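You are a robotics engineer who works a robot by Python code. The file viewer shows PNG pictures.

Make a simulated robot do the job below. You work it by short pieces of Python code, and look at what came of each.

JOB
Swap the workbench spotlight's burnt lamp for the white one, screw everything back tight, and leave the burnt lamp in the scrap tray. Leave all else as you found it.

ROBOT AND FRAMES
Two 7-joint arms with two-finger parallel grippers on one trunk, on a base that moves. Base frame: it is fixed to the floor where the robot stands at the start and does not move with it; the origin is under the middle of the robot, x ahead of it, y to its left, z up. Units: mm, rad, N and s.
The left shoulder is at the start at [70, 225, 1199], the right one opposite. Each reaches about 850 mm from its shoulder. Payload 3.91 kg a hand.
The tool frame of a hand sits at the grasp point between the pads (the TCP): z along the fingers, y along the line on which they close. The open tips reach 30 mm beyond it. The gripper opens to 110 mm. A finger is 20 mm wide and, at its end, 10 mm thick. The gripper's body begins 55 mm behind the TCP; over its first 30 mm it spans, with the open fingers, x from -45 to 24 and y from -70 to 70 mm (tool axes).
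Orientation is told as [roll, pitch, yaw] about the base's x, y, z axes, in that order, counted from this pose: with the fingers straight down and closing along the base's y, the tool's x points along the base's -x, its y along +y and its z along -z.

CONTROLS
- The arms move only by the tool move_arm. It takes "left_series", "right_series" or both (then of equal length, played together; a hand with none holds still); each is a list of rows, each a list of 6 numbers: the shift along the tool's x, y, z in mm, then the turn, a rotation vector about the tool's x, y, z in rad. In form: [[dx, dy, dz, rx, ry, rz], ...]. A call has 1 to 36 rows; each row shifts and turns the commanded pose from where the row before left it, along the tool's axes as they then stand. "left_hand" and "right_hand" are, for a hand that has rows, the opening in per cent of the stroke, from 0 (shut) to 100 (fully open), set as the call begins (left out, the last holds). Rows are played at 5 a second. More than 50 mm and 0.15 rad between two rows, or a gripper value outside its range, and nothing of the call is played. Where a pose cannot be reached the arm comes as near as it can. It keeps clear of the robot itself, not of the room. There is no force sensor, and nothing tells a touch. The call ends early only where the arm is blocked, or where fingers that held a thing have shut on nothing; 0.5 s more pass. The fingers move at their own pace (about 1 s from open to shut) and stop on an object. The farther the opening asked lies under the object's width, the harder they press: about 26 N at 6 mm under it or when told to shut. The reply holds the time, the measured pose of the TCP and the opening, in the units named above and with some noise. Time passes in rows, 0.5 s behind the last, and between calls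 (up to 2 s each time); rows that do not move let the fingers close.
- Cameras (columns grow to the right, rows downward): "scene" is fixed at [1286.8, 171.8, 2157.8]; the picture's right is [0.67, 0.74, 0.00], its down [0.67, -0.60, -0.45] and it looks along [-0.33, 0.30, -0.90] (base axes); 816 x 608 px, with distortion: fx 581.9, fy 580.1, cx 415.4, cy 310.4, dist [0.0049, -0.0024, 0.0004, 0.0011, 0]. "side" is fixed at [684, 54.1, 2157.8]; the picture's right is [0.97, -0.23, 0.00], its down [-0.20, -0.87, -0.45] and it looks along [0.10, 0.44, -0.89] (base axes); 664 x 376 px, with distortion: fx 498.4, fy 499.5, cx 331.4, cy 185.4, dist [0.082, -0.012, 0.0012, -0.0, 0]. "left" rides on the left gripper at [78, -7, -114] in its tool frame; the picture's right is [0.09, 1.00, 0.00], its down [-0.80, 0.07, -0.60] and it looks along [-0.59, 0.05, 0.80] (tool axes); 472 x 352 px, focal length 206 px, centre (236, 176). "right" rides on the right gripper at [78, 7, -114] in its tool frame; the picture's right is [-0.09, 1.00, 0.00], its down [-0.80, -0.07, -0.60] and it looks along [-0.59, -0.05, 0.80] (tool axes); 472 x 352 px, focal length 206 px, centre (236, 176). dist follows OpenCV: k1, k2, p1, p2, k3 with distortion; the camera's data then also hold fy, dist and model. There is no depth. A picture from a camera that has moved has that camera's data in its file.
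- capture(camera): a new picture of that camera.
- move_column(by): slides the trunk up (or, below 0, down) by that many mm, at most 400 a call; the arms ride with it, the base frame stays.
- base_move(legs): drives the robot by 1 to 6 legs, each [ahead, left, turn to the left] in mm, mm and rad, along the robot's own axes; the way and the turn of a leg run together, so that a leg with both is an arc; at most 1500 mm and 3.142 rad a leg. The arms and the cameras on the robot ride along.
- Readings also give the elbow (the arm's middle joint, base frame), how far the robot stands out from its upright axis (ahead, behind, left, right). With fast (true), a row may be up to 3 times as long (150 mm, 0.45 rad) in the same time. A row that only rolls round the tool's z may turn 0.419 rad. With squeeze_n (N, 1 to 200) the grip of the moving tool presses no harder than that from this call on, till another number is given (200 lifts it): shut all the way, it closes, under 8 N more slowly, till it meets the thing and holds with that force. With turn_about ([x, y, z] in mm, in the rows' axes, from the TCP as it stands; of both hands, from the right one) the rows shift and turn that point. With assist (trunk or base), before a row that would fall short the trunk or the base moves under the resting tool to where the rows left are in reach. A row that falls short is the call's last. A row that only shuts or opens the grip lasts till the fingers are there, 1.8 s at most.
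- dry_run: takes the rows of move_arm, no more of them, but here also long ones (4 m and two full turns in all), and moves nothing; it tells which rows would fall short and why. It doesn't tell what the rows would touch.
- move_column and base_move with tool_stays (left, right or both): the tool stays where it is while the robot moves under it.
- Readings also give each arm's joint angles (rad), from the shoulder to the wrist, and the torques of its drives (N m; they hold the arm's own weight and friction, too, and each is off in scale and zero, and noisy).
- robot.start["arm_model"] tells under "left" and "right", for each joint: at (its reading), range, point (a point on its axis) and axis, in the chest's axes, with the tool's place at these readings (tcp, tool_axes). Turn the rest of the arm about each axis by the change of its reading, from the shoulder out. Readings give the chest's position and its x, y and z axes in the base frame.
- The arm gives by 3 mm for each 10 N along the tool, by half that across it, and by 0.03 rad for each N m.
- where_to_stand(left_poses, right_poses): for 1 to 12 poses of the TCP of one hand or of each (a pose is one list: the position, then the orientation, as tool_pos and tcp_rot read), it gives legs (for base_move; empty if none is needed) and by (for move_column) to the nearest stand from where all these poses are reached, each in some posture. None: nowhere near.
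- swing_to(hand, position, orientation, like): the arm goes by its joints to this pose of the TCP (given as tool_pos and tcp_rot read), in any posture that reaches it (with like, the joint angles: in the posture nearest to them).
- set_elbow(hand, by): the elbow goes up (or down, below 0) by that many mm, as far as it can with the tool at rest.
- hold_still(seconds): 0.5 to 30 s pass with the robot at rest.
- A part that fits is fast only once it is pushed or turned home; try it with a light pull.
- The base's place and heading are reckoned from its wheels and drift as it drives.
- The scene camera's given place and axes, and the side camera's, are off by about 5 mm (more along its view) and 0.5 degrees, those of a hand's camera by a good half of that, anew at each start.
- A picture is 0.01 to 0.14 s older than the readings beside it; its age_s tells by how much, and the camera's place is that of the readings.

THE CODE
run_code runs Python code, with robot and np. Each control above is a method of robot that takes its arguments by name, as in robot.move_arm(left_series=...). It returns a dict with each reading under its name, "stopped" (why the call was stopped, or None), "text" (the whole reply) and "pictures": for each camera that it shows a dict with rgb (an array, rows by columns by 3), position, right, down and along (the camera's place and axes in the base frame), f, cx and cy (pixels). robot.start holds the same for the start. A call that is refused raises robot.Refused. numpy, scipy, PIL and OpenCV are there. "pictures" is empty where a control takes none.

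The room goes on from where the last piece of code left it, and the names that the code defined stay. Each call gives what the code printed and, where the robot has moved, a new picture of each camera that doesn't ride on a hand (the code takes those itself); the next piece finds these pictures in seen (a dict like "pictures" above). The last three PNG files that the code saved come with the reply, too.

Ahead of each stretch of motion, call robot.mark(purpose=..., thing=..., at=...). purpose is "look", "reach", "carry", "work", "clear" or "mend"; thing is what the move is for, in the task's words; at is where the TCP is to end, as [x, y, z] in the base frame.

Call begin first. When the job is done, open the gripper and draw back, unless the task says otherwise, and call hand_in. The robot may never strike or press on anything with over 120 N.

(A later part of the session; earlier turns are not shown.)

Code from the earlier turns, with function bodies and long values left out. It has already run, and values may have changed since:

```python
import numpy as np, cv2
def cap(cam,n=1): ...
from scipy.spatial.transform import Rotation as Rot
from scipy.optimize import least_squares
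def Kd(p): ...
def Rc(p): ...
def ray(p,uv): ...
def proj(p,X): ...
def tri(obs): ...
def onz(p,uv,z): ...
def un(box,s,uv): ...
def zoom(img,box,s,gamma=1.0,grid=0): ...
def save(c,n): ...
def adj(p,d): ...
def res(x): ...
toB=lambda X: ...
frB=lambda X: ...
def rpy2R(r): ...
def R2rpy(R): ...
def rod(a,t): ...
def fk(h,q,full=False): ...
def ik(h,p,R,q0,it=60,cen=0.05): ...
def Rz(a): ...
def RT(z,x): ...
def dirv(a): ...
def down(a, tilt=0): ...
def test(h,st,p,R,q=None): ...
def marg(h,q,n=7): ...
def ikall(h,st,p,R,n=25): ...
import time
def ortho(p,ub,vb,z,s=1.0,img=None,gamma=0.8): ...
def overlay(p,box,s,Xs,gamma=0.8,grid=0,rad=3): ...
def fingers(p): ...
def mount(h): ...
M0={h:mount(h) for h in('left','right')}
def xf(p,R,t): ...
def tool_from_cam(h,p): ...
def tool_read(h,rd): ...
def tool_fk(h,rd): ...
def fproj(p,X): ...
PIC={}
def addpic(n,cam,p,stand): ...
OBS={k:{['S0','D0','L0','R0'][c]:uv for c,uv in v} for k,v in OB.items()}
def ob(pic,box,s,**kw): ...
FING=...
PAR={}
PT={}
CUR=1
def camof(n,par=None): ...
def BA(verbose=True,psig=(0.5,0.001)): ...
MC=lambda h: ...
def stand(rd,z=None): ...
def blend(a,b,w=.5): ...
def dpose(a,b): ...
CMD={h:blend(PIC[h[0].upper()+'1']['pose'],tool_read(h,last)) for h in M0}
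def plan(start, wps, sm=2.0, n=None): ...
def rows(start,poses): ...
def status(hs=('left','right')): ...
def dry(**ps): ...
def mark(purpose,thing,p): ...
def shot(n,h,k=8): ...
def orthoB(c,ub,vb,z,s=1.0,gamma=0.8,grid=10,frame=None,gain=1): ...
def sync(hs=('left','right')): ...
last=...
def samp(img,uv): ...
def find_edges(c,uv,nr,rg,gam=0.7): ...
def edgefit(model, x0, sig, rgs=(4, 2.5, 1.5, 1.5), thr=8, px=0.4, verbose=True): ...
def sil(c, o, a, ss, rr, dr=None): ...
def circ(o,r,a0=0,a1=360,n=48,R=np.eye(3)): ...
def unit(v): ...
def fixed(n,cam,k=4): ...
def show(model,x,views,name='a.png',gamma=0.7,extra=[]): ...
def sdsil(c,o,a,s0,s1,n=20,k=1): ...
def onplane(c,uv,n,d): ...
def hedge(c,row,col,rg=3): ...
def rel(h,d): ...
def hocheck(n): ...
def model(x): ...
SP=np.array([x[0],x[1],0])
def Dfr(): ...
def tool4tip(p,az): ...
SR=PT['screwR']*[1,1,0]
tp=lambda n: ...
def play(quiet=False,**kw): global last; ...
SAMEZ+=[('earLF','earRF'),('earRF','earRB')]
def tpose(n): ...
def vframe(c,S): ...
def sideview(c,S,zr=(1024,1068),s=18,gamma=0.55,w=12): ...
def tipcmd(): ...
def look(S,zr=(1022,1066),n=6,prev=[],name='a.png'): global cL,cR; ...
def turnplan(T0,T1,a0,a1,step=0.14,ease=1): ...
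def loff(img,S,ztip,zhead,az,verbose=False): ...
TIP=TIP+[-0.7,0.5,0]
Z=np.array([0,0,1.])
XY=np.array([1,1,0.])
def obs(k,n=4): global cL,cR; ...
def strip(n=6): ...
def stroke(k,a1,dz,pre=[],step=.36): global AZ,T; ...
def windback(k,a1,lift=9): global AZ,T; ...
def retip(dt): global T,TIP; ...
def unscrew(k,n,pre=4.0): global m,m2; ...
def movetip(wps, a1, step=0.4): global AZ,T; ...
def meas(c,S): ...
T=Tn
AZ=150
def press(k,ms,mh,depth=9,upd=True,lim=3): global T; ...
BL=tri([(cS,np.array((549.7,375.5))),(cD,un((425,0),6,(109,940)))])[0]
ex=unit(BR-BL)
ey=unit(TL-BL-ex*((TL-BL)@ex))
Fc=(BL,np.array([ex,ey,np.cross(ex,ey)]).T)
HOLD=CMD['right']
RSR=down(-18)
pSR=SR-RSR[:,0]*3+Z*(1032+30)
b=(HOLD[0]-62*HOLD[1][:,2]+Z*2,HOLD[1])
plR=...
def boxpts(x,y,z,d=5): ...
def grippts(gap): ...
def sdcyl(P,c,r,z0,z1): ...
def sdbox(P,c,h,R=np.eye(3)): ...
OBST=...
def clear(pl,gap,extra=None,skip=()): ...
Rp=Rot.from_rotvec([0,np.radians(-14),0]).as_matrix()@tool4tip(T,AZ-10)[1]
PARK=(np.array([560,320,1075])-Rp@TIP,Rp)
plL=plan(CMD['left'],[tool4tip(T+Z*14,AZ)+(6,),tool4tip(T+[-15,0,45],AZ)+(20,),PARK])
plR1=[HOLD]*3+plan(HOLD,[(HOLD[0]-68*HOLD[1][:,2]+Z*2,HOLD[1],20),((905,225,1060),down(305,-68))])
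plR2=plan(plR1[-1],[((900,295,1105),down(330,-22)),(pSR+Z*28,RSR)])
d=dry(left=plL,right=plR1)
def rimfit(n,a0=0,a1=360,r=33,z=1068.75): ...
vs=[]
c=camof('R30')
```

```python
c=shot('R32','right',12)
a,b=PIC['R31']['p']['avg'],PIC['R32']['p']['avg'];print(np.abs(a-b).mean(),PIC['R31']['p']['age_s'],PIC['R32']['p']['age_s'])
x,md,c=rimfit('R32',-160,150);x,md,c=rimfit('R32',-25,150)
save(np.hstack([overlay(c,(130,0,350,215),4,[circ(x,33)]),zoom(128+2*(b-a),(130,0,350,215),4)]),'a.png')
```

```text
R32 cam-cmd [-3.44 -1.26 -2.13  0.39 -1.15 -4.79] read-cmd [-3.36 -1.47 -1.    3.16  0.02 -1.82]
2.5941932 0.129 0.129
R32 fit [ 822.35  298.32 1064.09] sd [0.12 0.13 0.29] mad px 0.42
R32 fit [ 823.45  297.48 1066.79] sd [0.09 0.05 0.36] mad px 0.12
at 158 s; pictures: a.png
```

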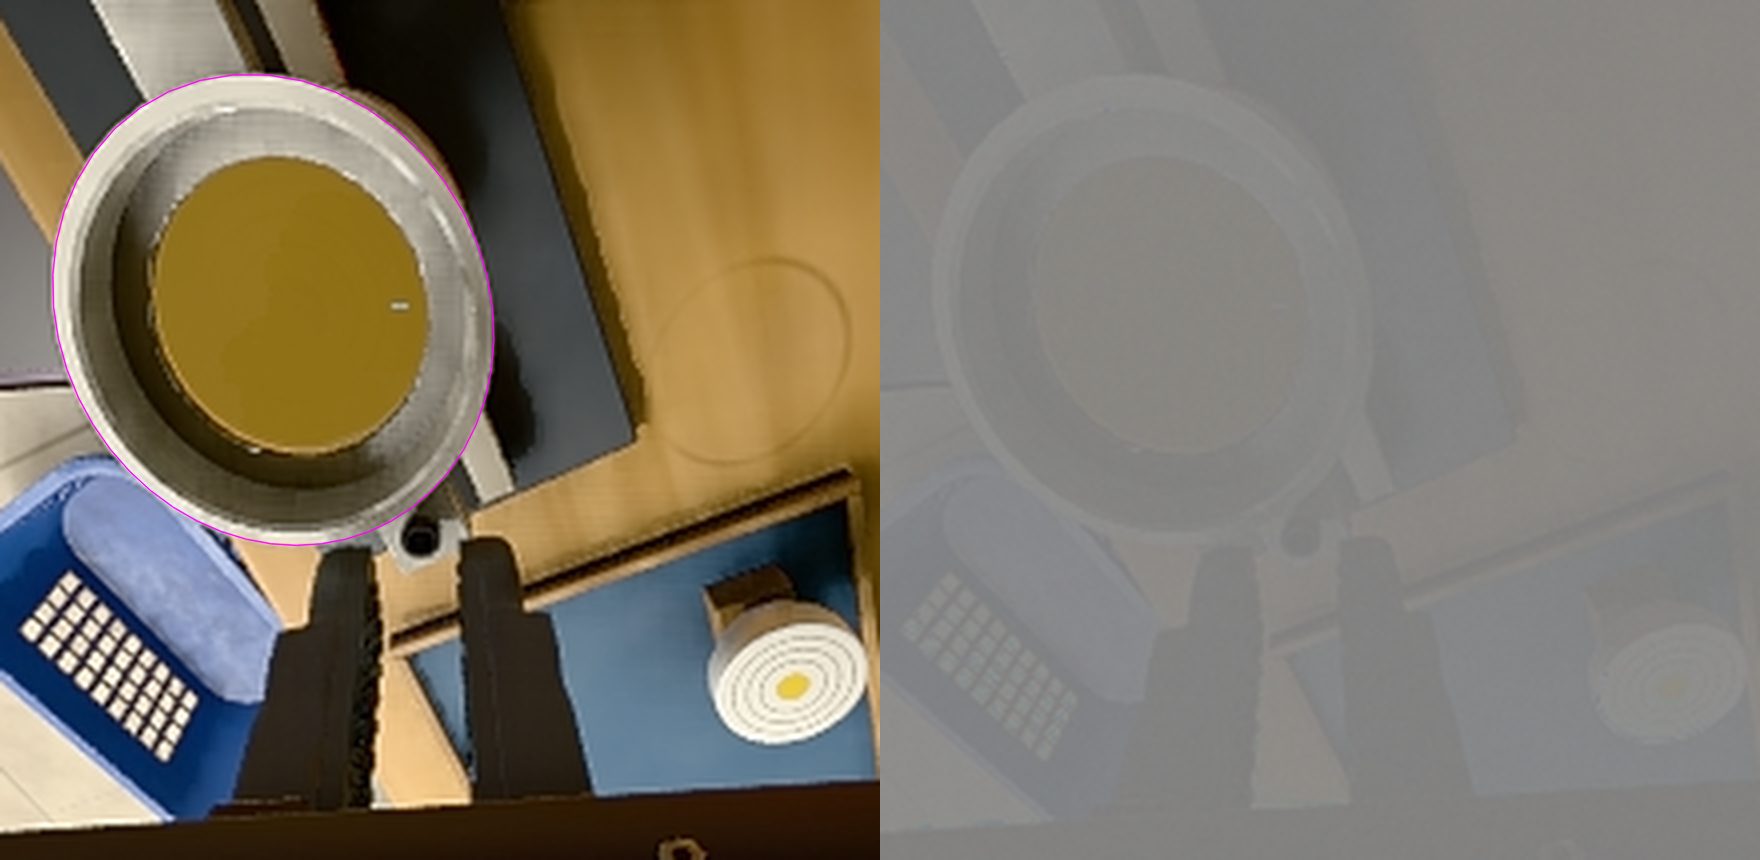

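View /workdir/runs/start0/a.png

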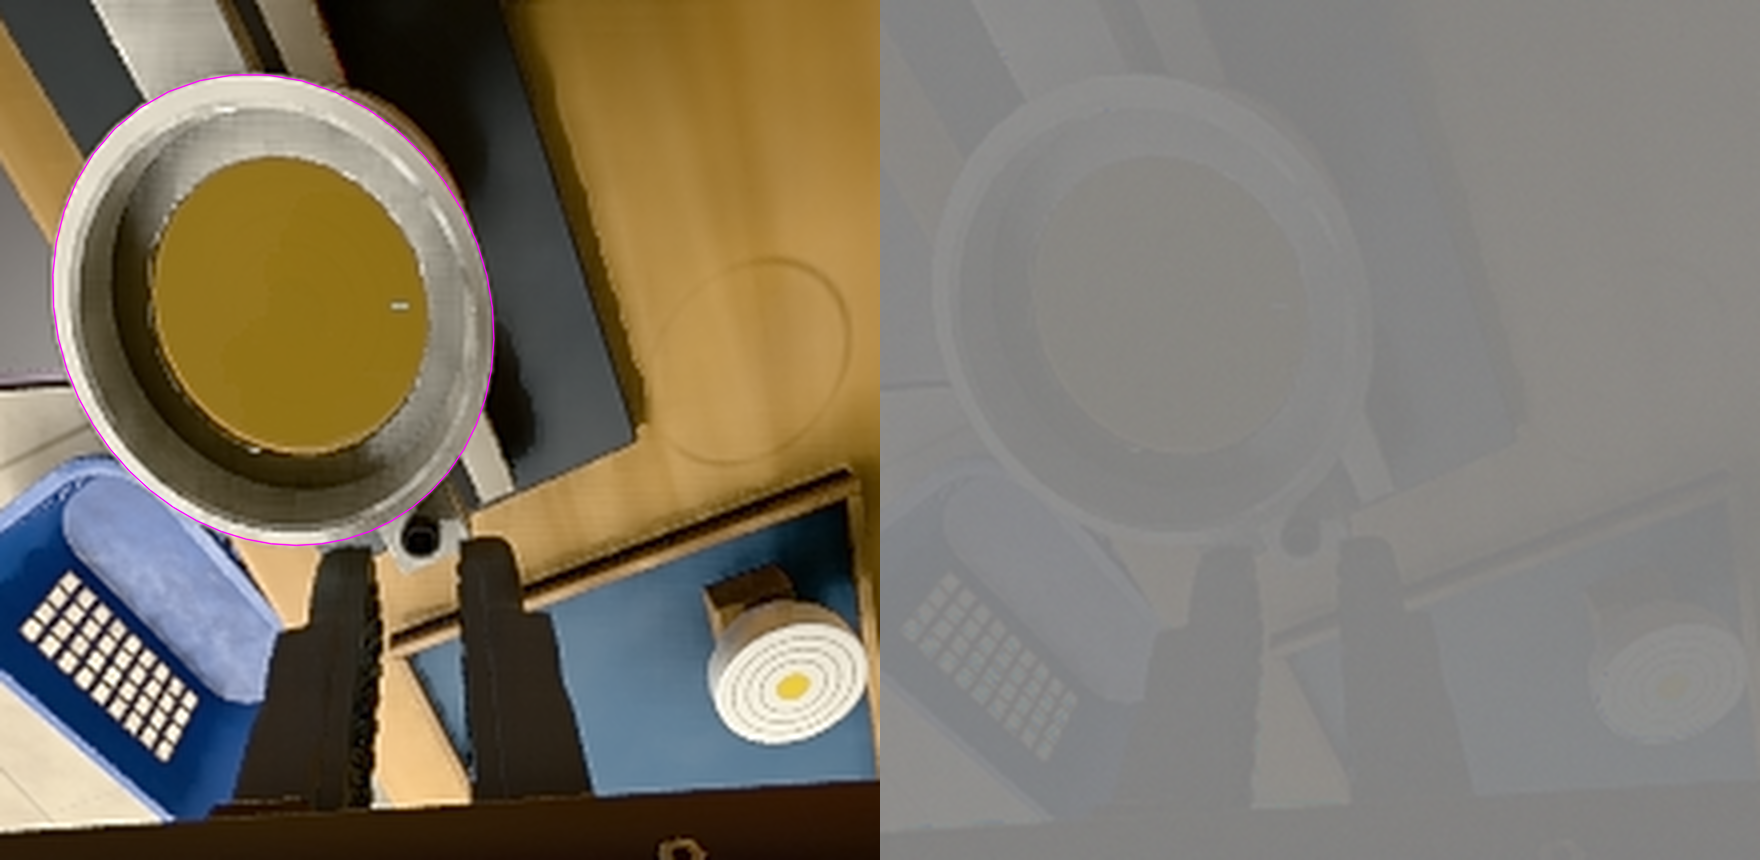

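```python
CIR={'rim':np.array([SP[0],SP[1],1068.75,33.]),'face':np.r_[PT['lamp'],23.]};EDG={}
def addcirc(n,k,a0=0,a1=360,rg=4,m=48):
    c=camof(n);r=CIR[k][3];md=lambda x:[(c,circ(x[:3],r,a0,a1,m))]
    x=edgefit(md,CIR[k][:3],[3,3,3],rgs=(rg,2,1.2,1.2),verbose=False)
    uv=fproj(c,md(x)[0][1]);t=np.gradient(uv,axis=0);t/=np.linalg.norm(t,axis=1)[:,None];nr=t[:,::-1]*[1,-1];e,w=find_edges(c,uv,nr,1.0)
    EDG[n,k]=(a0,a1,m,e,nr,np.sqrt(np.clip((w-8)/30,0,1)));print(n,k,x,int((w>8).sum()))
def BA(verbose=True,psig=(0.9,0.0013)):
    sig={'mscene':[4,4,5,.006,.006,.006],'mside':[4,4,5,.006,.006,.006],'mleft':[2,2,2.5,.004,.004,.004],'mright':[2,2,2.5,.004,.004,.004]}
    nm=[k for k,v in OBS.items() if len(v)>1];used=sorted({n for k in nm for n in OBS[k]}|{n for n,k in EDG});cn=list(CIR)
    for n in used:
        P=PIC[n]
        if P['cam'] in M0: sig['pose'+n]=[psig[0]]*3+[psig[1]]*3
        if P['stand']!=CUR: sig['st%d'%P['stand']]=[30,30,.03]
    keys=list(sig);sg=np.concatenate([sig[k] for k in keys]);ix=np.cumsum([0]+[len(sig[k]) for k in keys]);N=len(sg)
    x0=np.concatenate([PAR.get(k,np.zeros(len(sig[k]))) for k in keys])/sg
    X0=np.array([tri([(camof(n),uv) for n,uv in OBS[k].items()])[0] for k in nm])
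    by={n:([i for i,k in enumerate(nm) if n in OBS[k]],np.array([OBS[k][n] for k in nm if n in OBS[k]])) for n in used}
    def unp(x): return {k:(x[:N]*sg)[ix[i]:ix[i+1]] for i,k in enumerate(keys)},x[N:N+X0.size].reshape(-1,3),dict(zip(cn,x[N+X0.size:].reshape(-1,4)))
    cache={}
    def cam(n,par):
        P=PIC[n];key=(n,par['m'+P['cam']].tobytes(),par.get('pose'+n,sg).tobytes(),par.get('st%d'%P['stand'],sg).tobytes())
        if key not in cache: cache[key]=camof(n,par)
        return cache[key]
    def res(x):
        par,X,C=unp(x);r=[x[:N]];cs={n:cam(n,par) for n in used}
        for n in used:
            if by[n][0]: r.append(((fproj(cs[n],X[by[n][0]])-by[n][1])/0.35).ravel())
        for (n,k),(a0,a1,m,e,nr,w) in EDG.items(): r.append(((fproj(cs[n],circ(C[k][:3],C[k][3],a0,a1,m))-e)*nr).sum(1)*w/.45)
        for h in FING: r.append(((fproj(adj(M0[h],par['m'+h]),np.array([a for a,b in FING[h]]))-[b for a,b in FING[h]])/0.35).ravel())
        r.append([(X[nm.index(a),2]-X[nm.index(b),2])/.7 for a,b in SAMEZ if a in nm and b in nm])
        return np.concatenate(r)
    so=least_squares(res,np.r_[x0,X0.ravel(),np.concatenate([CIR[k] for k in cn])],loss='soft_l1',f_scale=2,max_nfev=20)
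    par,X,C=unp(so.x);PAR.update(par);PT.update(dict(zip(nm,X)));CIR.update(C)
    print('cost',so.cost,len(so.fun)-len(so.x))
    if verbose:
        for k in keys: print(k,par[k]*([1,1,1,1000,1000,1000] if len(par[k])==6 else [1,1,1000]))
        print(CIR)
c=camof('R30');c2=camof('R31')
x=edgefit(lambda x:[(c,circ(x[:3],x[3],20,200)),(c2,circ(x[:3],x[3],-70,100)),(camof('R2'),circ(x[:3],x[3],-50,110))],CIR['face'],[3,3,3,2]);CIR['face']=x
for n,a in [('R31',(-25,150)),('R2',(-60,140)),('R1',(-60,120)),('L13',(0,360)),('R13',(15,205)),('R30',(30,220)),('R15',(20,195))]: addcirc(n,'rim',*a)
for n,a in [('R31',(-70,100)),('R2',(-50,110)),('R30',(-10,170))]: addcirc(n,'face',*a)
ob('R30',(100,0),5,lamp=(1427,721),earRB=(841,566),earLF=(322,457),trayBLi=(1251,700))
t=time.time();BA();print(time.time()-t)
for k in('screwL','screwR','earRF','earRB','holeL','holeR','lamp'): print(k,PT[k])
c=camof('R31');p,R=tpose('R31');print(p,dpose(CMD['right'],(p,R)))
H=onz(c,un((130,0),6,(631,808)),1036.5);print(H,R.T@(H-p))
```

```text
fit [999.59 383.41 975.98  23.54] sd [0.16 0.15 0.28 0.14] mad px 0.19
R31 rim [ 822.79  298.1  1067.62] 42
R2 rim [ 822.98  299.41 1069.33] 46
R1 rim [ 823.32  299.16 1068.23] 48
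L13 rim [ 822.97  299.54 1070.31] 48
R13 rim [ 822.88  299.66 1068.64] 48
R30 rim [ 822.94  299.7  1069.28] 48
R15 rim [ 822.27  301.21 1068.57] 48
R31 face [ 970.58  377.29 1004.76] 40
R2 face [997.3  382.16 978.48] 48
R30 face [999.32 376.16 982.41] 48
cost 1181.6484116260322 659
mscene [  1.18  -1.37  -1.78 -11.55  -1.44  -1.97]
mside [ 0.31 -2.44 -2.65  1.81 -2.21  4.72]
mleft [ 2.51  1.02  0.74  5.01 -2.93  0.59]
mright [-0.33  0.6   2.43  0.19 -4.79 -5.86]
st0 [-14.95   6.96   5.47]
poseL0 [-0.01 -0.56  0.24 -0.37  0.01  0.06]
poseL1 [ 0.15 -0.49  0.21 -0.59 -0.48  0.32]
poseL13 [ 0.63 -0.22 -1.44 -0.09 -0.73  0.46]
poseL14 [-1.12 -0.05  0.11  0.27  0.3  -0.83]
poseL15 [-0.6   0.41  0.16  0.36  0.25 -0.7 ]
poseL2 [-0.17  0.5   0.12 -0.04  0.63 -0.05]
poseL3 [ 0.16 -0.37 -0.01 -0.26 -0.18 -0.02]
poseL4 [ 0.57  0.18 -0.32 -0.08 -0.11  0.17]
poseR0 [-0.02  0.82  0.82  0.96 -0.77 -0.07]
poseR1 [-0.15  0.12 -0.05 -0.53 -0.39  1.12]
poseR13 [ 0.37 -0.54  0.15  0.17  0.34 -0.28]
poseR15 [ 0.41 -0.85 -0.55  0.18  0.33 -0.19]
poseR2 [-0.16 -0.16  0.4   2.16 -1.75  1.14]
poseR3 [ 0.14  0.29 -0.51  0.1   0.08  0.03]
poseR30 [-0.16 -0.17 -0.34 -0.28 -0.35 -0.47]
poseR31 [-0.17  1.69  0.99 -1.08  3.53 -1.39]
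{'rim': array([ 823.  ,  299.29, 1068.77,   32.98]), 'face': array([1001.38,  385.3 ,  972.26,   25.41])}
2.284663677215576
screwL [ 771.26  297.4  1032.86]
screwR [ 874.81  301.35 1032.6 ]
earRF [ 884.17  292.93 1030.33]
earRB [ 883.61  310.78 1030.41]
holeL [1185.73  384.34  929.17]
holeR [1218.75  384.36  929.07]
lamp [1000.83  384.46  974.15]
[ 873.95  300.94 1089.42] [-3.57  0.33 -0.58  0.69  2.97 -4.7 ]
[ 874.58  301.15 1036.5 ] [-0.69  0.41 52.92]
at 158 s; pictures: none, as the robot has not moved
```

```python
for k in list(EDG):
    if k[1]=='face': EDG.pop(k)
CIR.pop('face');BA(False);print(PAR['mright']*[1,1,1,1e3,1e3,1e3],PAR['poseR31']*[1,1,1,1e3,1e3,1e3],CIR)
c=camof('R31');p,R=tpose('R31');H=onz(c,un((130,0),6,(631,808)),1036.5);h=R.T@(H-p);print(H,h)
tg=rel('right',h-[3,0,25.6]);w=(CMD['right'][0]*Z+tg[0]*XY-Z*8,tg[1],8)
pl=plan(CMD['right'],[w,tg+(8,)],sm=1.5)
play(right=pl)
c=shot('R33','right',12);MRc=MC('right')
def tv(img,box=(195,105,275,195),s=10,pts=[],gamma=.55): return overlay(dict(MRc,avg=img),box,s,[np.array(p,float) for p in pts],gamma,5)
x,md,c=rimfit('R33',-25,150)
save(np.hstack([overlay(c,(110,0,350,225),4,[circ(x,33)]),tv(c['avg'],pts=[(3,0,25.6)])]),'a.png')
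print('tool by rim',PIC['R33']['pose'][0]-(x-CIR['rim'][:3]))
```

```text
cost 1113.9935814660944 519
[-0.57  0.6   2.31  0.16 -3.18 -5.66] [-0.35  1.73  1.65 -0.02  2.29  0.36] {'rim': array([ 823.01,  299.25, 1068.73,   33.02])}
[ 874.72  301.13 1036.5 ] [-0.97  0.38 53.58]
right cmd [ 881.42  299.74 1062.02] read-cmd [-0.27 -1.31  0.18  3.78  1.92 -1.82] gap 14.8 
   q [ 2.03  0.48 -2.03  1.9  -1.22  0.3  -1.78] tau [11.26  1.72  4.07 -4.08 -0.26 -0.48 -0.14] elbow [1074.   94. 1414.] chest z 1298.9
   [' [4.887, -1.396]']
R33 cam-cmd [-2.64 -0.01  0.36  2.04  2.2  -3.24] read-cmd [-0.27 -1.31  0.18  3.78  1.92 -1.82]
R33 fit [ 824.36  298.76 1068.53] sd [0.08 0.05 0.24] mad px 0.13
tool by rim [ 878.62  299.57 1062.49]
at 160 s; pictures: scene, side, a.png
```

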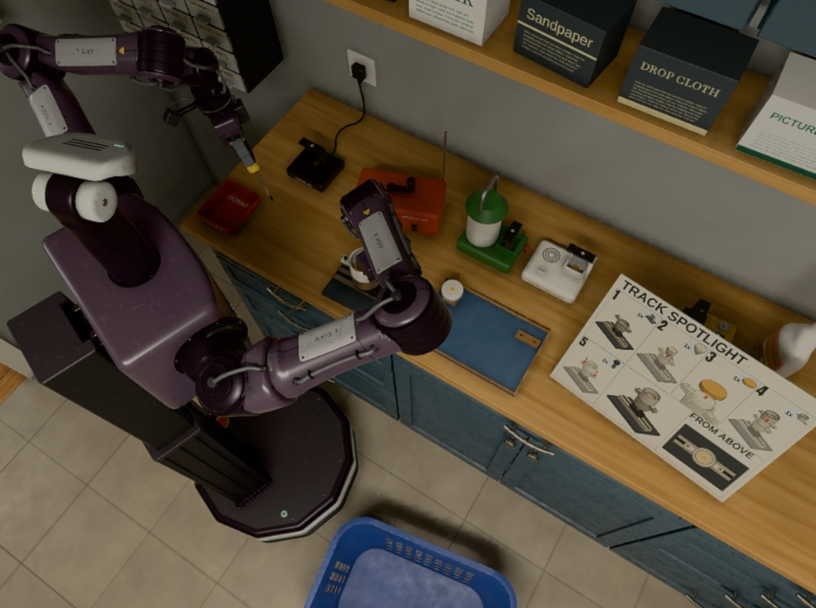

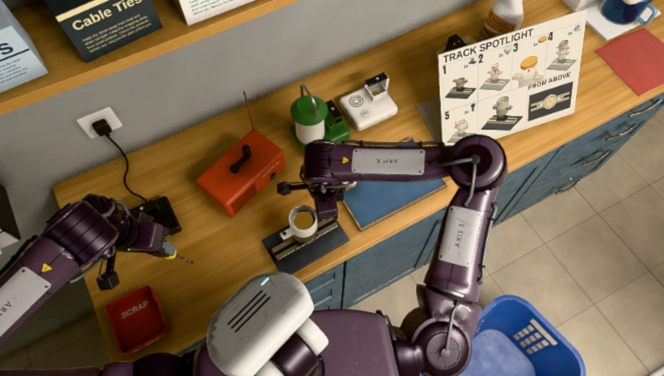

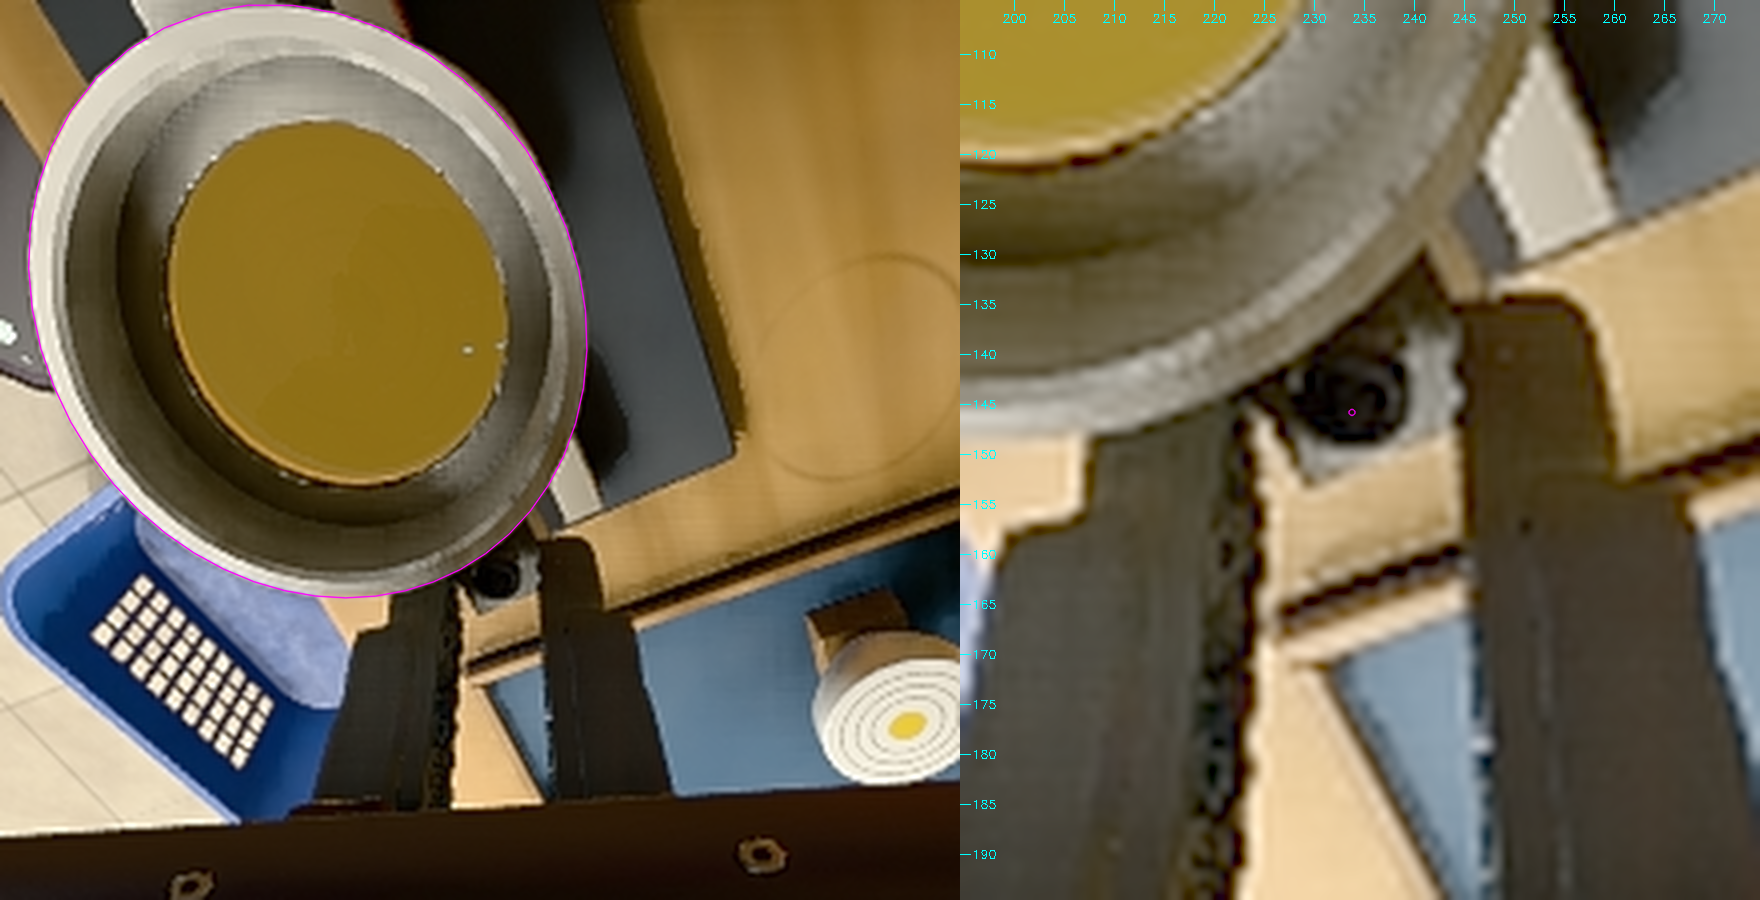

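```python
play(right=[CMD['right']],right_gap=0,squeeze_n=12)
GR={'screwR':CMD['right']}
c=shot('R34','right',12)
if 5<last['right_finger_gap']<9.5:
    mark('carry','right screw',PT['holeR']*XY+Z*962)
    play(right=plan(CMD['right'],[(CMD['right'][0]+Z*16,None,5)],sm=1.5))
    c2=shot('R35','right',12);x,md,c2=rimfit('R35',-25,150)
    save(np.hstack([tv(c['avg']),tv(c2['avg'])]),'a.png')
for (n,k),(a0,a1,m_,e,nr,w) in EDG.items(): print(n,np.abs(((fproj(camof(n),circ(CIR[k][:3],CIR[k][3],a0,a1,m_))-e)*nr).sum(1)*w).mean().round(2),end='; ')
for k in OBS:
    for n,uv in OBS[k].items():
        e=np.linalg.norm(fproj(camof(n),PT[k])[0]-uv) if k in PT else 0
        if e>1: print(k,n,e)
```

```text
right cmd [ 881.42  299.74 1062.02] read-cmd [ 0.09 -1.83  0.08  1.26  0.64 -1.82] gap 8.1 
   q [ 2.03  0.49 -2.03  1.9  -1.22  0.3  -1.78] tau [11.17  1.07  4.23 -3.38 -0.41 -0.28 -0.09] elbow [1074.   94. 1414.] chest z 1298.9
   [' [4.887, -1.396]']
R34 cam-cmd [-2.05 -1.79 -0.33 -0.13  0.19 -5.38] read-cmd [ 0.09 -1.83  0.08  1.26  0.64 -1.82]
right cmd [ 881.42  299.74 1078.02] read-cmd [-2.62 -1.14 -1.02 -1.59  1.57 -2.82] gap 8.2 
   q [ 2.06  0.49 -2.01  1.9  -1.24  0.34 -1.79] tau [11.94  0.78  4.73 -4.36 -0.18 -0.21 -0.07] elbow [1072.   95. 1418.] chest z 1298.9
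   [' [4.712, -1.396]']
R35 cam-cmd [-1.66  0.23 -1.03 -0.99  0.59 -3.36] read-cmd [-2.62 -1.14 -1.02 -1.59  1.57 -2.82]
R35 fit [ 822.83  298.9  1067.7 ] sd [0.08 0.05 0.29] mad px 0.19
R31 0.13; R2 0.13; R1 0.12; L13 0.13; R13 0.11; R30 0.14; R15 0.15; plateBL L14 62.98580279088048
plateBL L15 63.00248990723173
earRF L15 1.038638391688584
earRF R31 1.4471939312686977
trayBLi R2 1.2405966855769293
at 163 s; pictures: scene, side, a.png
```

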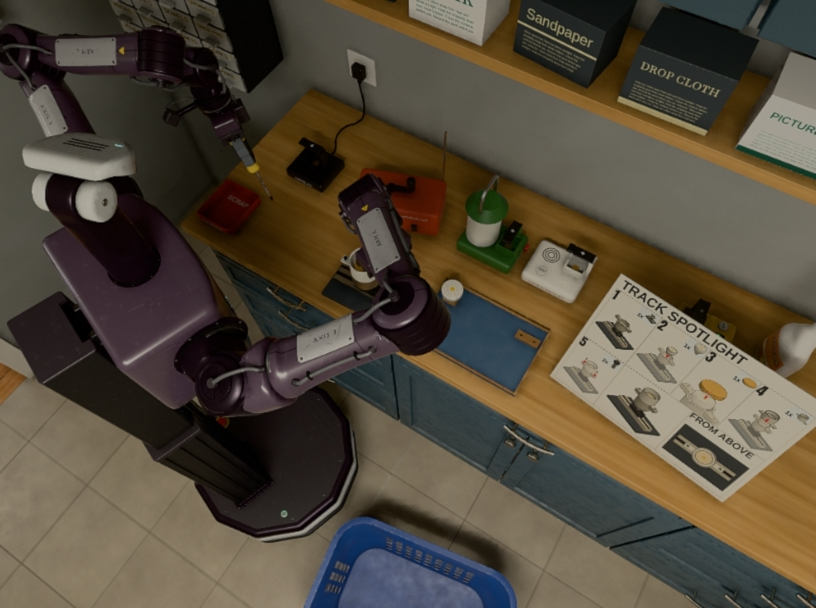

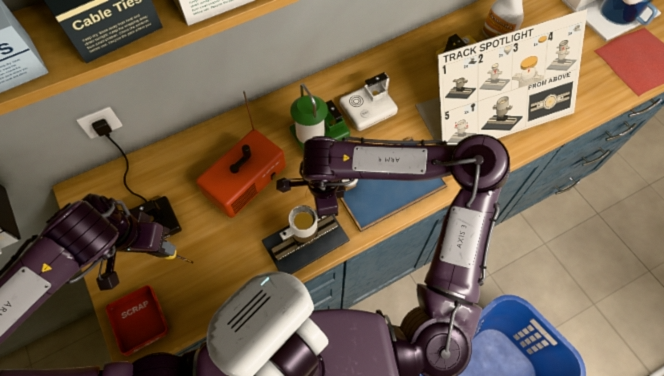

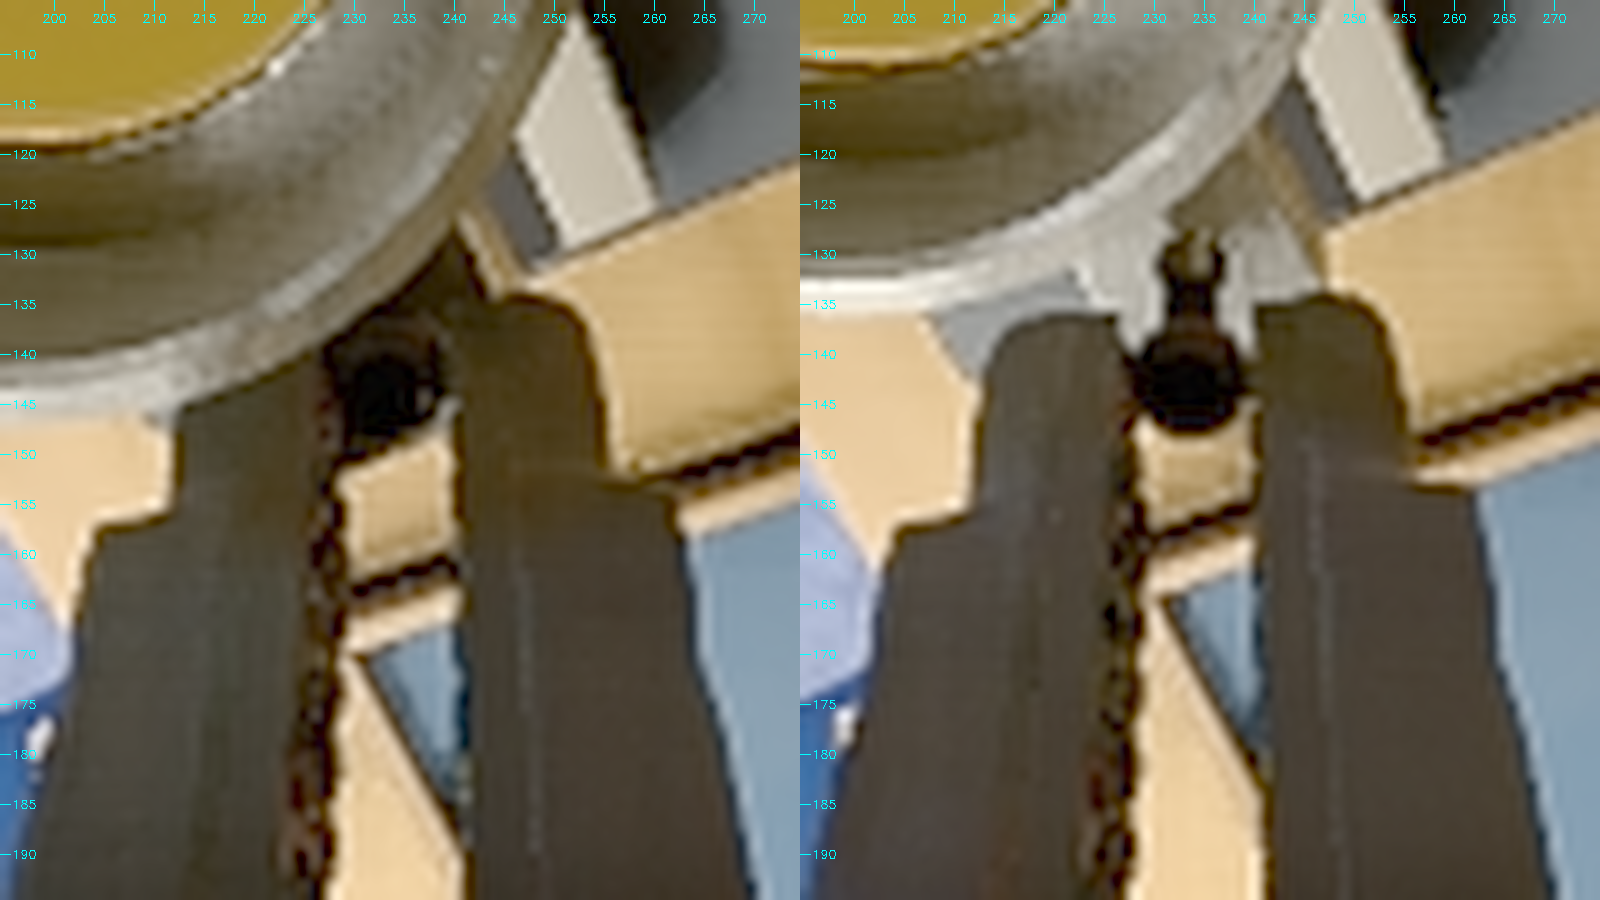

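```python
for n in('L14','L15'): OBS['plateFL'][n]=OBS['plateBL'].pop(n)
addcirc('R33','rim',-25,150);addcirc('R35','rim',-25,150)
BA(False);MRc=MC('right');print(PAR['mright']*[1,1,1,1e3,1e3,1e3],PAR['mleft']*[1,1,1,1e3,1e3,1e3],CIR,PT['holeL'],PT['holeR'])
HD=onplane(MRc,(233.6,142.3),(0,0,1),26);print(HD)
def resync(h,d):
    # shift my book-keeping of the commanded pose; nothing moves
    CMD[h]=(CMD[h][0]+d[:3],Rot.from_rotvec(np.array(d[3:])/1000).as_matrix()@CMD[h][1])
resync('right',np.array([-2,-0.5,-.3,1,1,-3]))
tg=PT['holeR']-RSR@(HD+[0,0,13.3])+Z*8
pl=plan(CMD['right'],[(CMD['right'][0]+[25,0,8],RSR,15),(tg+[-50,-12,50],RSR),(tg,RSR,18)])
clear(pl,9,boxpts((3,7),(-2,2),(30,40)));d=dry(right=pl)
play(right=pl)
c=shot('R36','right',12)
save(np.hstack([overlay(c,(110,0,350,225),4,list(PT.values()),grid=10),tv(c['avg'])]),'a.png')
```

```text
R33 rim [ 824.37  298.77 1068.46] 45
R35 rim [ 822.83  298.88 1067.66] 45
cost 135.50380160939147 615
[-0.47  0.66  2.35  0.32 -3.89 -5.39] [ 1.99  0.86  0.47  4.77  0.34 -0.72] {'rim': array([ 823.2 ,  299.2 , 1068.4 ,   33.02])} [1186.03  384.05  928.88] [1219.03  384.04  928.78]
[ 5.66  0.17 26.  ]
clear {'body': (23.3, 0), 'hood': (13.5, 0), 'ears': (7.9, 0), 'card': (14.6, 14), 'bench': (24.1, 14)}
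dry 15 every row is in reach
right cmd [1224.36  382.12  976.08] read-cmd [ 2.01  0.84 -1.88 -2.21 -0.34  4.18] gap 8.2 
   q [ 1.69  0.44 -2.46  0.65 -1.06  0.71 -2.81] tau [16.54  0.76  1.75 -7.27 -0.13 -0.33 -0.04] elbow [1076.  125. 1313.] chest z 1299.5
   [' [6.109, -0.175]']
R36 cam-cmd [ 2.18  0.31 -3.11 -3.1   0.36  5.45] read-cmd [ 2.01  0.84 -1.88 -2.21 -0.34  4.18]
at 167 s; pictures: scene, side, a.png
```

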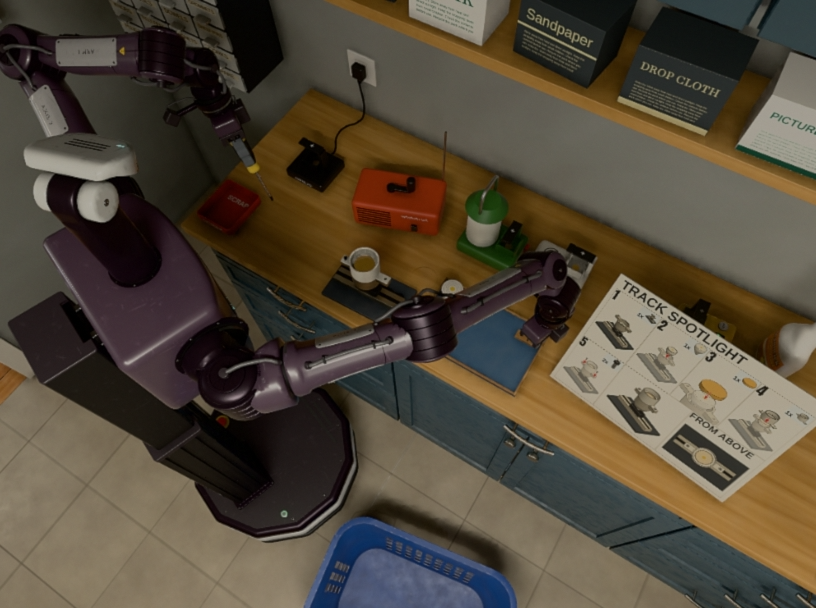

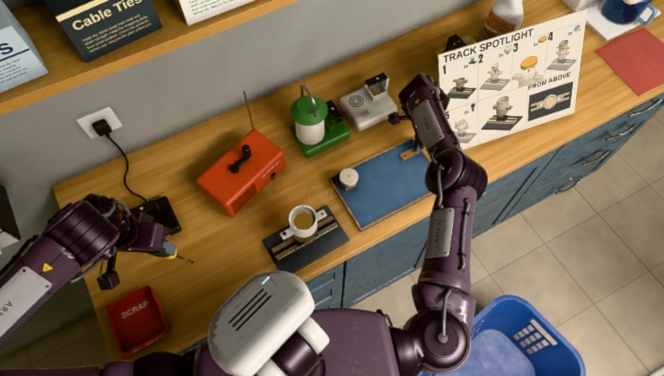

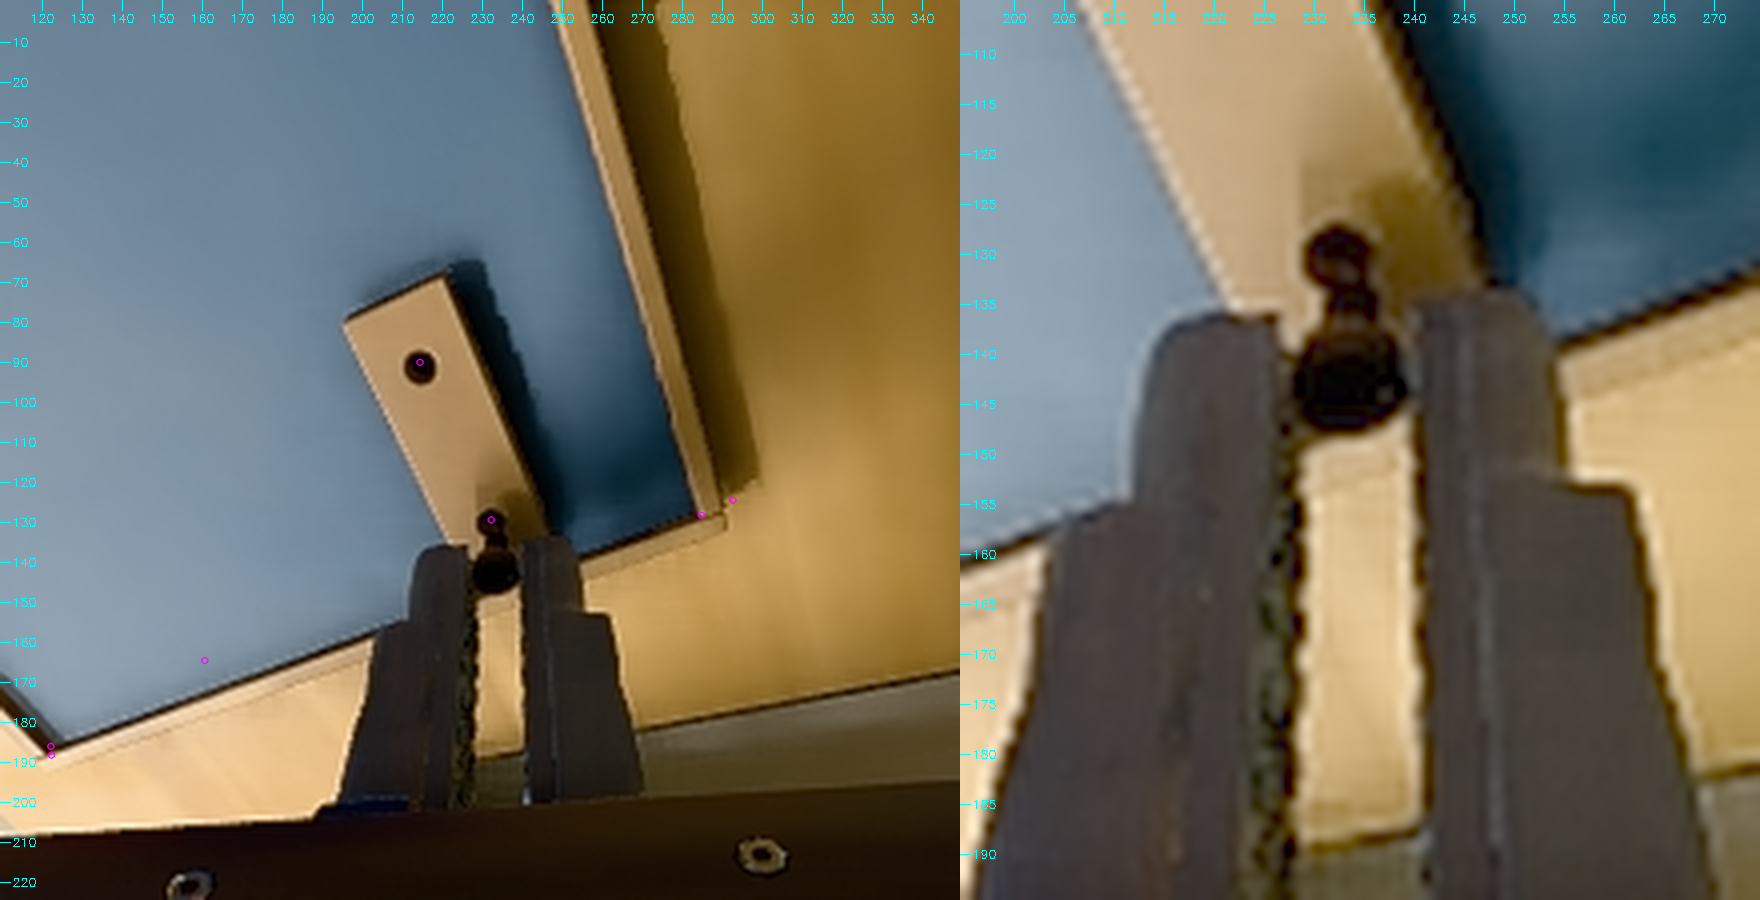

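```python
def blob(n,k,r,a0=0,a1=360,X=None):
    c=camof(n);X=PT[k] if X is None else X;md=lambda x:[(c,circ([x[0],x[1],X[2]],x[2],a0,a1,24))]
    x=edgefit(md,[X[0],X[1],r],[2,2,.15],rgs=(2.5,1.5,1.2),verbose=False);OBS.setdefault(k,{})[n]=fproj(c,np.array([x[0],x[1],X[2]]))[0];print(n,k,OBS[k][n],x[2])
blob('R36','holeL',2.9);blob('R36','holeR',2.9,50,275);blob('R6','holeL',2.9)
ob('R36',(110,0),4,trayBRi=(693,512),trayFRi=(50,754))
BA(False);MRc=MC('right');p,R=tpose('R36');print(PAR['poseR36']*[1,1,1,1e3,1e3,1e3],PT['holeL'],PT['holeR'])
h=R.T@(onz(camof('R36'),OBS['holeR']['R36'],PT['holeR'][2])-p);HD=onplane(MRc,(233.6,142.3),(0,0,1),26);print('hole in tool',h,'head',HD)
def screwmodel(HD,L=13.3): return [circ(HD,4.1),circ(HD+[0,0,L],2)]
save(np.hstack([overlay(dict(MRc,avg=PIC[n]['p']['avg']),(218,120,250,155),24,screwmodel(HD),0.4) for n in('R35','R36')]),'a.png')
```

```text
R36 holeL [214.56  91.55] 2.882926770341576
R36 holeR [232.15 130.37] 2.9139594108363664
R6 holeL [312.08 178.97] 2.688472631405657
cost 138.8395645192629 625
[-0.33  0.27 -0.9   0.46  0.03 -0.41] [1186.39  384.15  928.85] [1219.05  384.07  928.78]
hole in tool [ 7.16 -1.   43.91] head [ 5.67  0.18 26.  ]
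at 167 s; pictures: a.png
```

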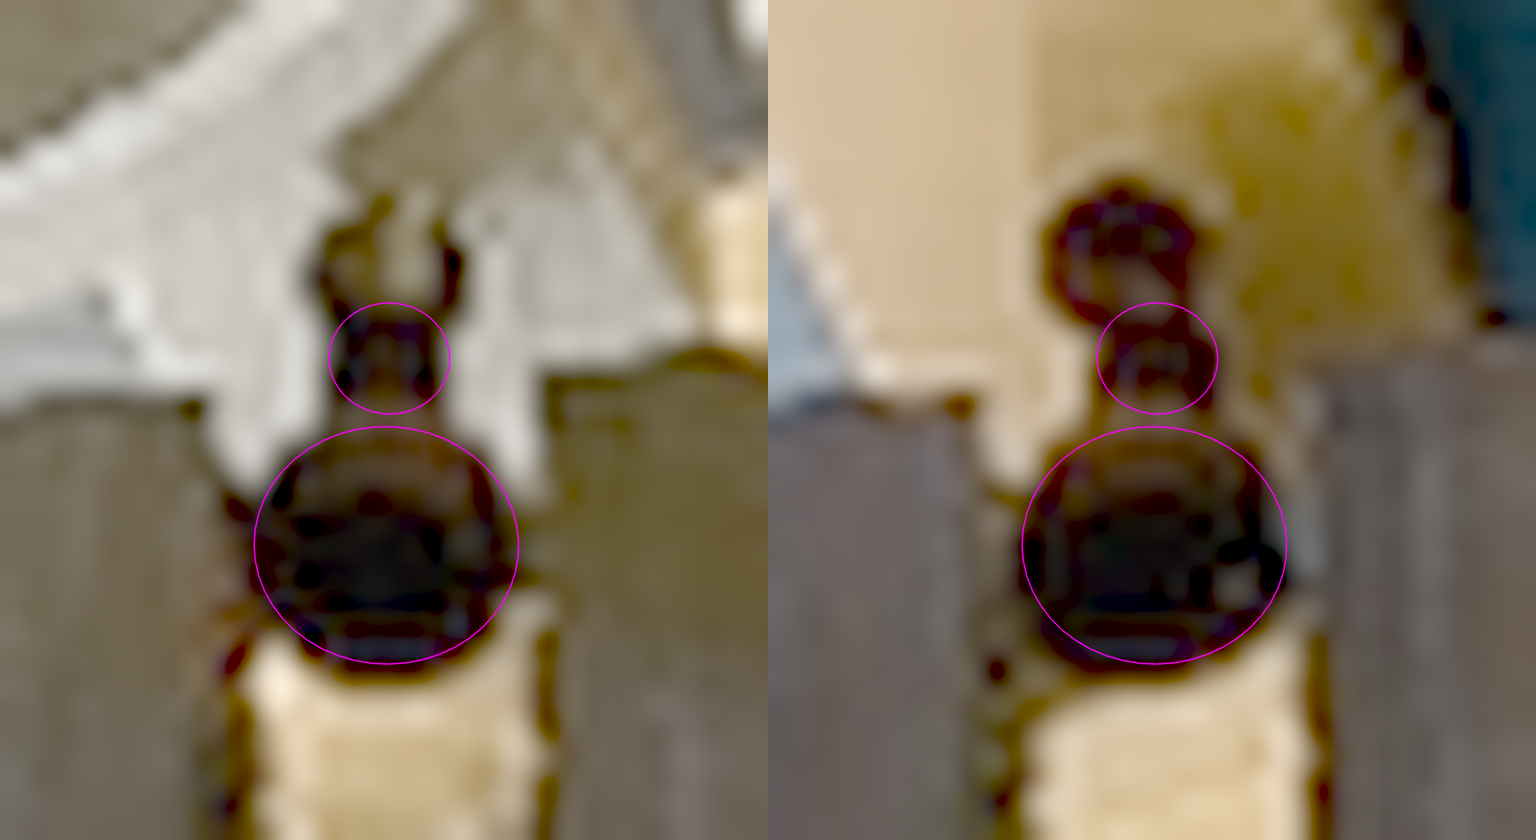

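View /workdir/runs/start0/a.png

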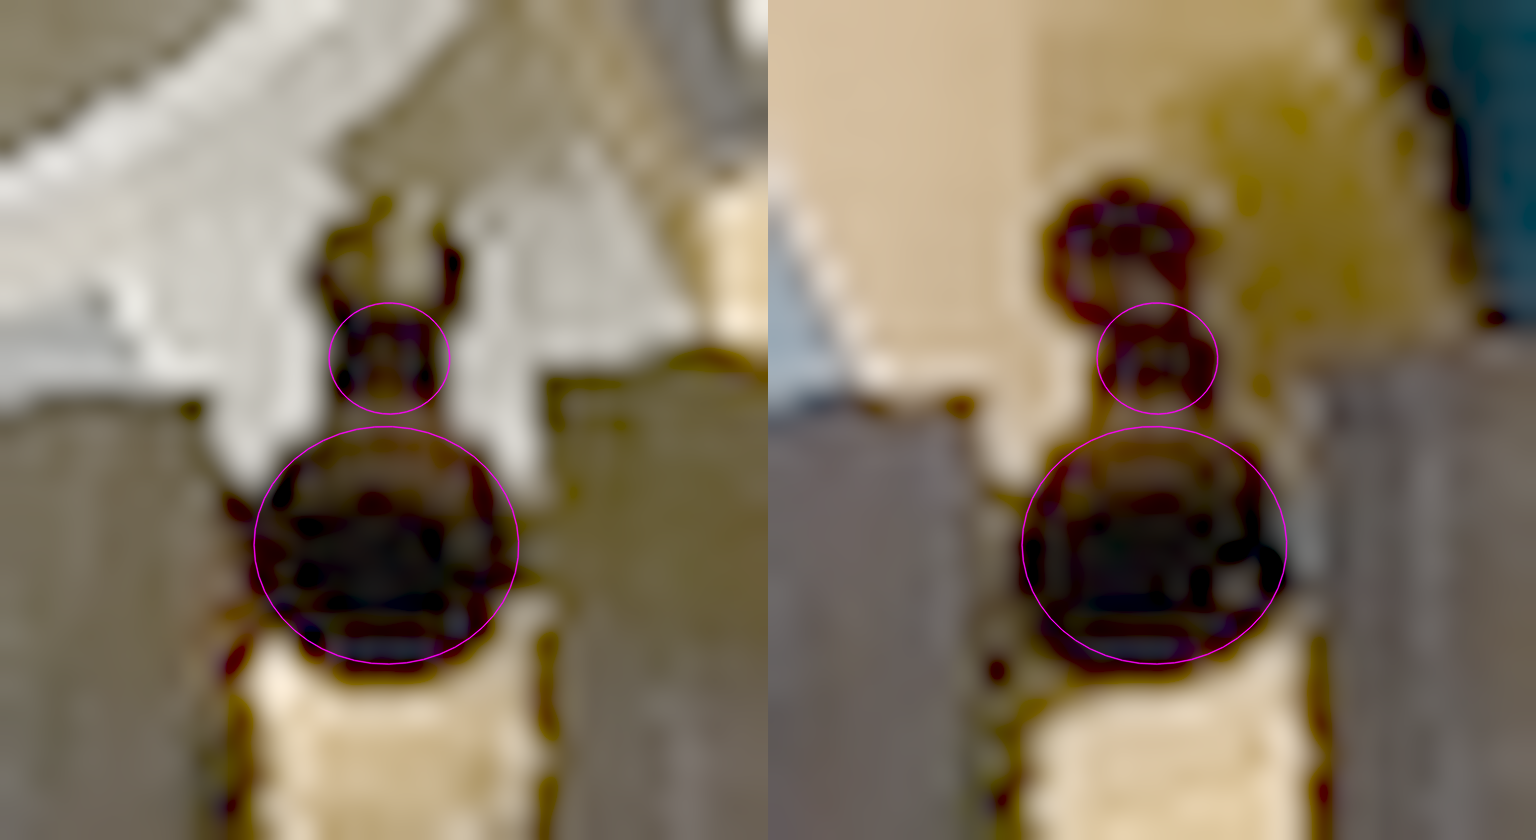

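```python
play(right=plan(CMD['right'],[rel('right',[1.5,-1.0,3])],sm=1))
c=shot('R37','right',8)
def toolpt(n,uv,z):
    p,R=tpose(n);return R.T@(onz(camof(n),uv,z)-p)
def flow(n0,n1,names,win=7):
    a,b=[PIC[n]['p']['avg'].mean(2).astype(np.uint8) for n in(n0,n1)]
    for k in names:
        u0=OBS[k][n0];u1=u0+fproj(camof(n1),PT[k])[0]-fproj(camof(n0),PT[k])[0]
        u,s,e=cv2.calcOpticalFlowPyrLK(a,b,np.float32([u0]),np.float32([u1]),winSize=(2*win+1,)*2,maxLevel=0,flags=cv2.OPTFLOW_USE_INITIAL_FLOW)
        if s[0] and np.linalg.norm(u[0]-u1)<5: OBS[k][n1]=u[0].astype(float)
        else: print('lost',k)
blob('R37','holeL',2.9);flow('R36','R37',['trayBRi','trayFRi'])
BA(False);MRc=MC('right');p,R=tpose('R37');print('moved',dpose(tpose('R36'),(p,R)));HD=onplane(MRc,(233.6,142.3),(0,0,1),26)
h=toolpt('R37',OBS['holeL']['R37'],928.8)+R.T@(onz(camof('R36'),OBS['holeR']['R36'],928.8)-onz(camof('R36'),OBS['holeL']['R36'],928.8));print(h,HD)
save(np.hstack([overlay(dict(MRc,avg=PIC[n]['p']['avg']),(218,120,250,155),24,screwmodel(HD)+[circ(h,2.9)],0.4) for n in('R36','R37')]),'a.png')
```

```text
right cmd [1222.62  381.64  973.08] read-cmd [-0.19  0.72  0.12 -2.21 -0.34  4.18] gap 8.2 
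   q [ 1.69  0.44 -2.45  0.67 -1.06  0.7  -2.8 ] tau [16.39  0.79  1.84 -7.06 -0.17 -0.37 -0.13] elbow [1075.  126. 1318.] chest z 1299.5
   [' [6.109, -0.175]']
R37 cam-cmd [ 0.58  0.93 -1.54 -0.7  -0.15  4.09] read-cmd [-0.19  0.72  0.12 -2.21 -0.34  4.18]
R37 holeL [216.31  95.99] 2.9189974236815517
cost 140.41670095756547 631
moved [-2.94 -0.22 -1.7   1.36 -0.31 -0.65]
[ 4.27  0.03 42.6 ] [ 5.67  0.18 26.  ]
at 168 s; pictures: scene, side, a.png
```

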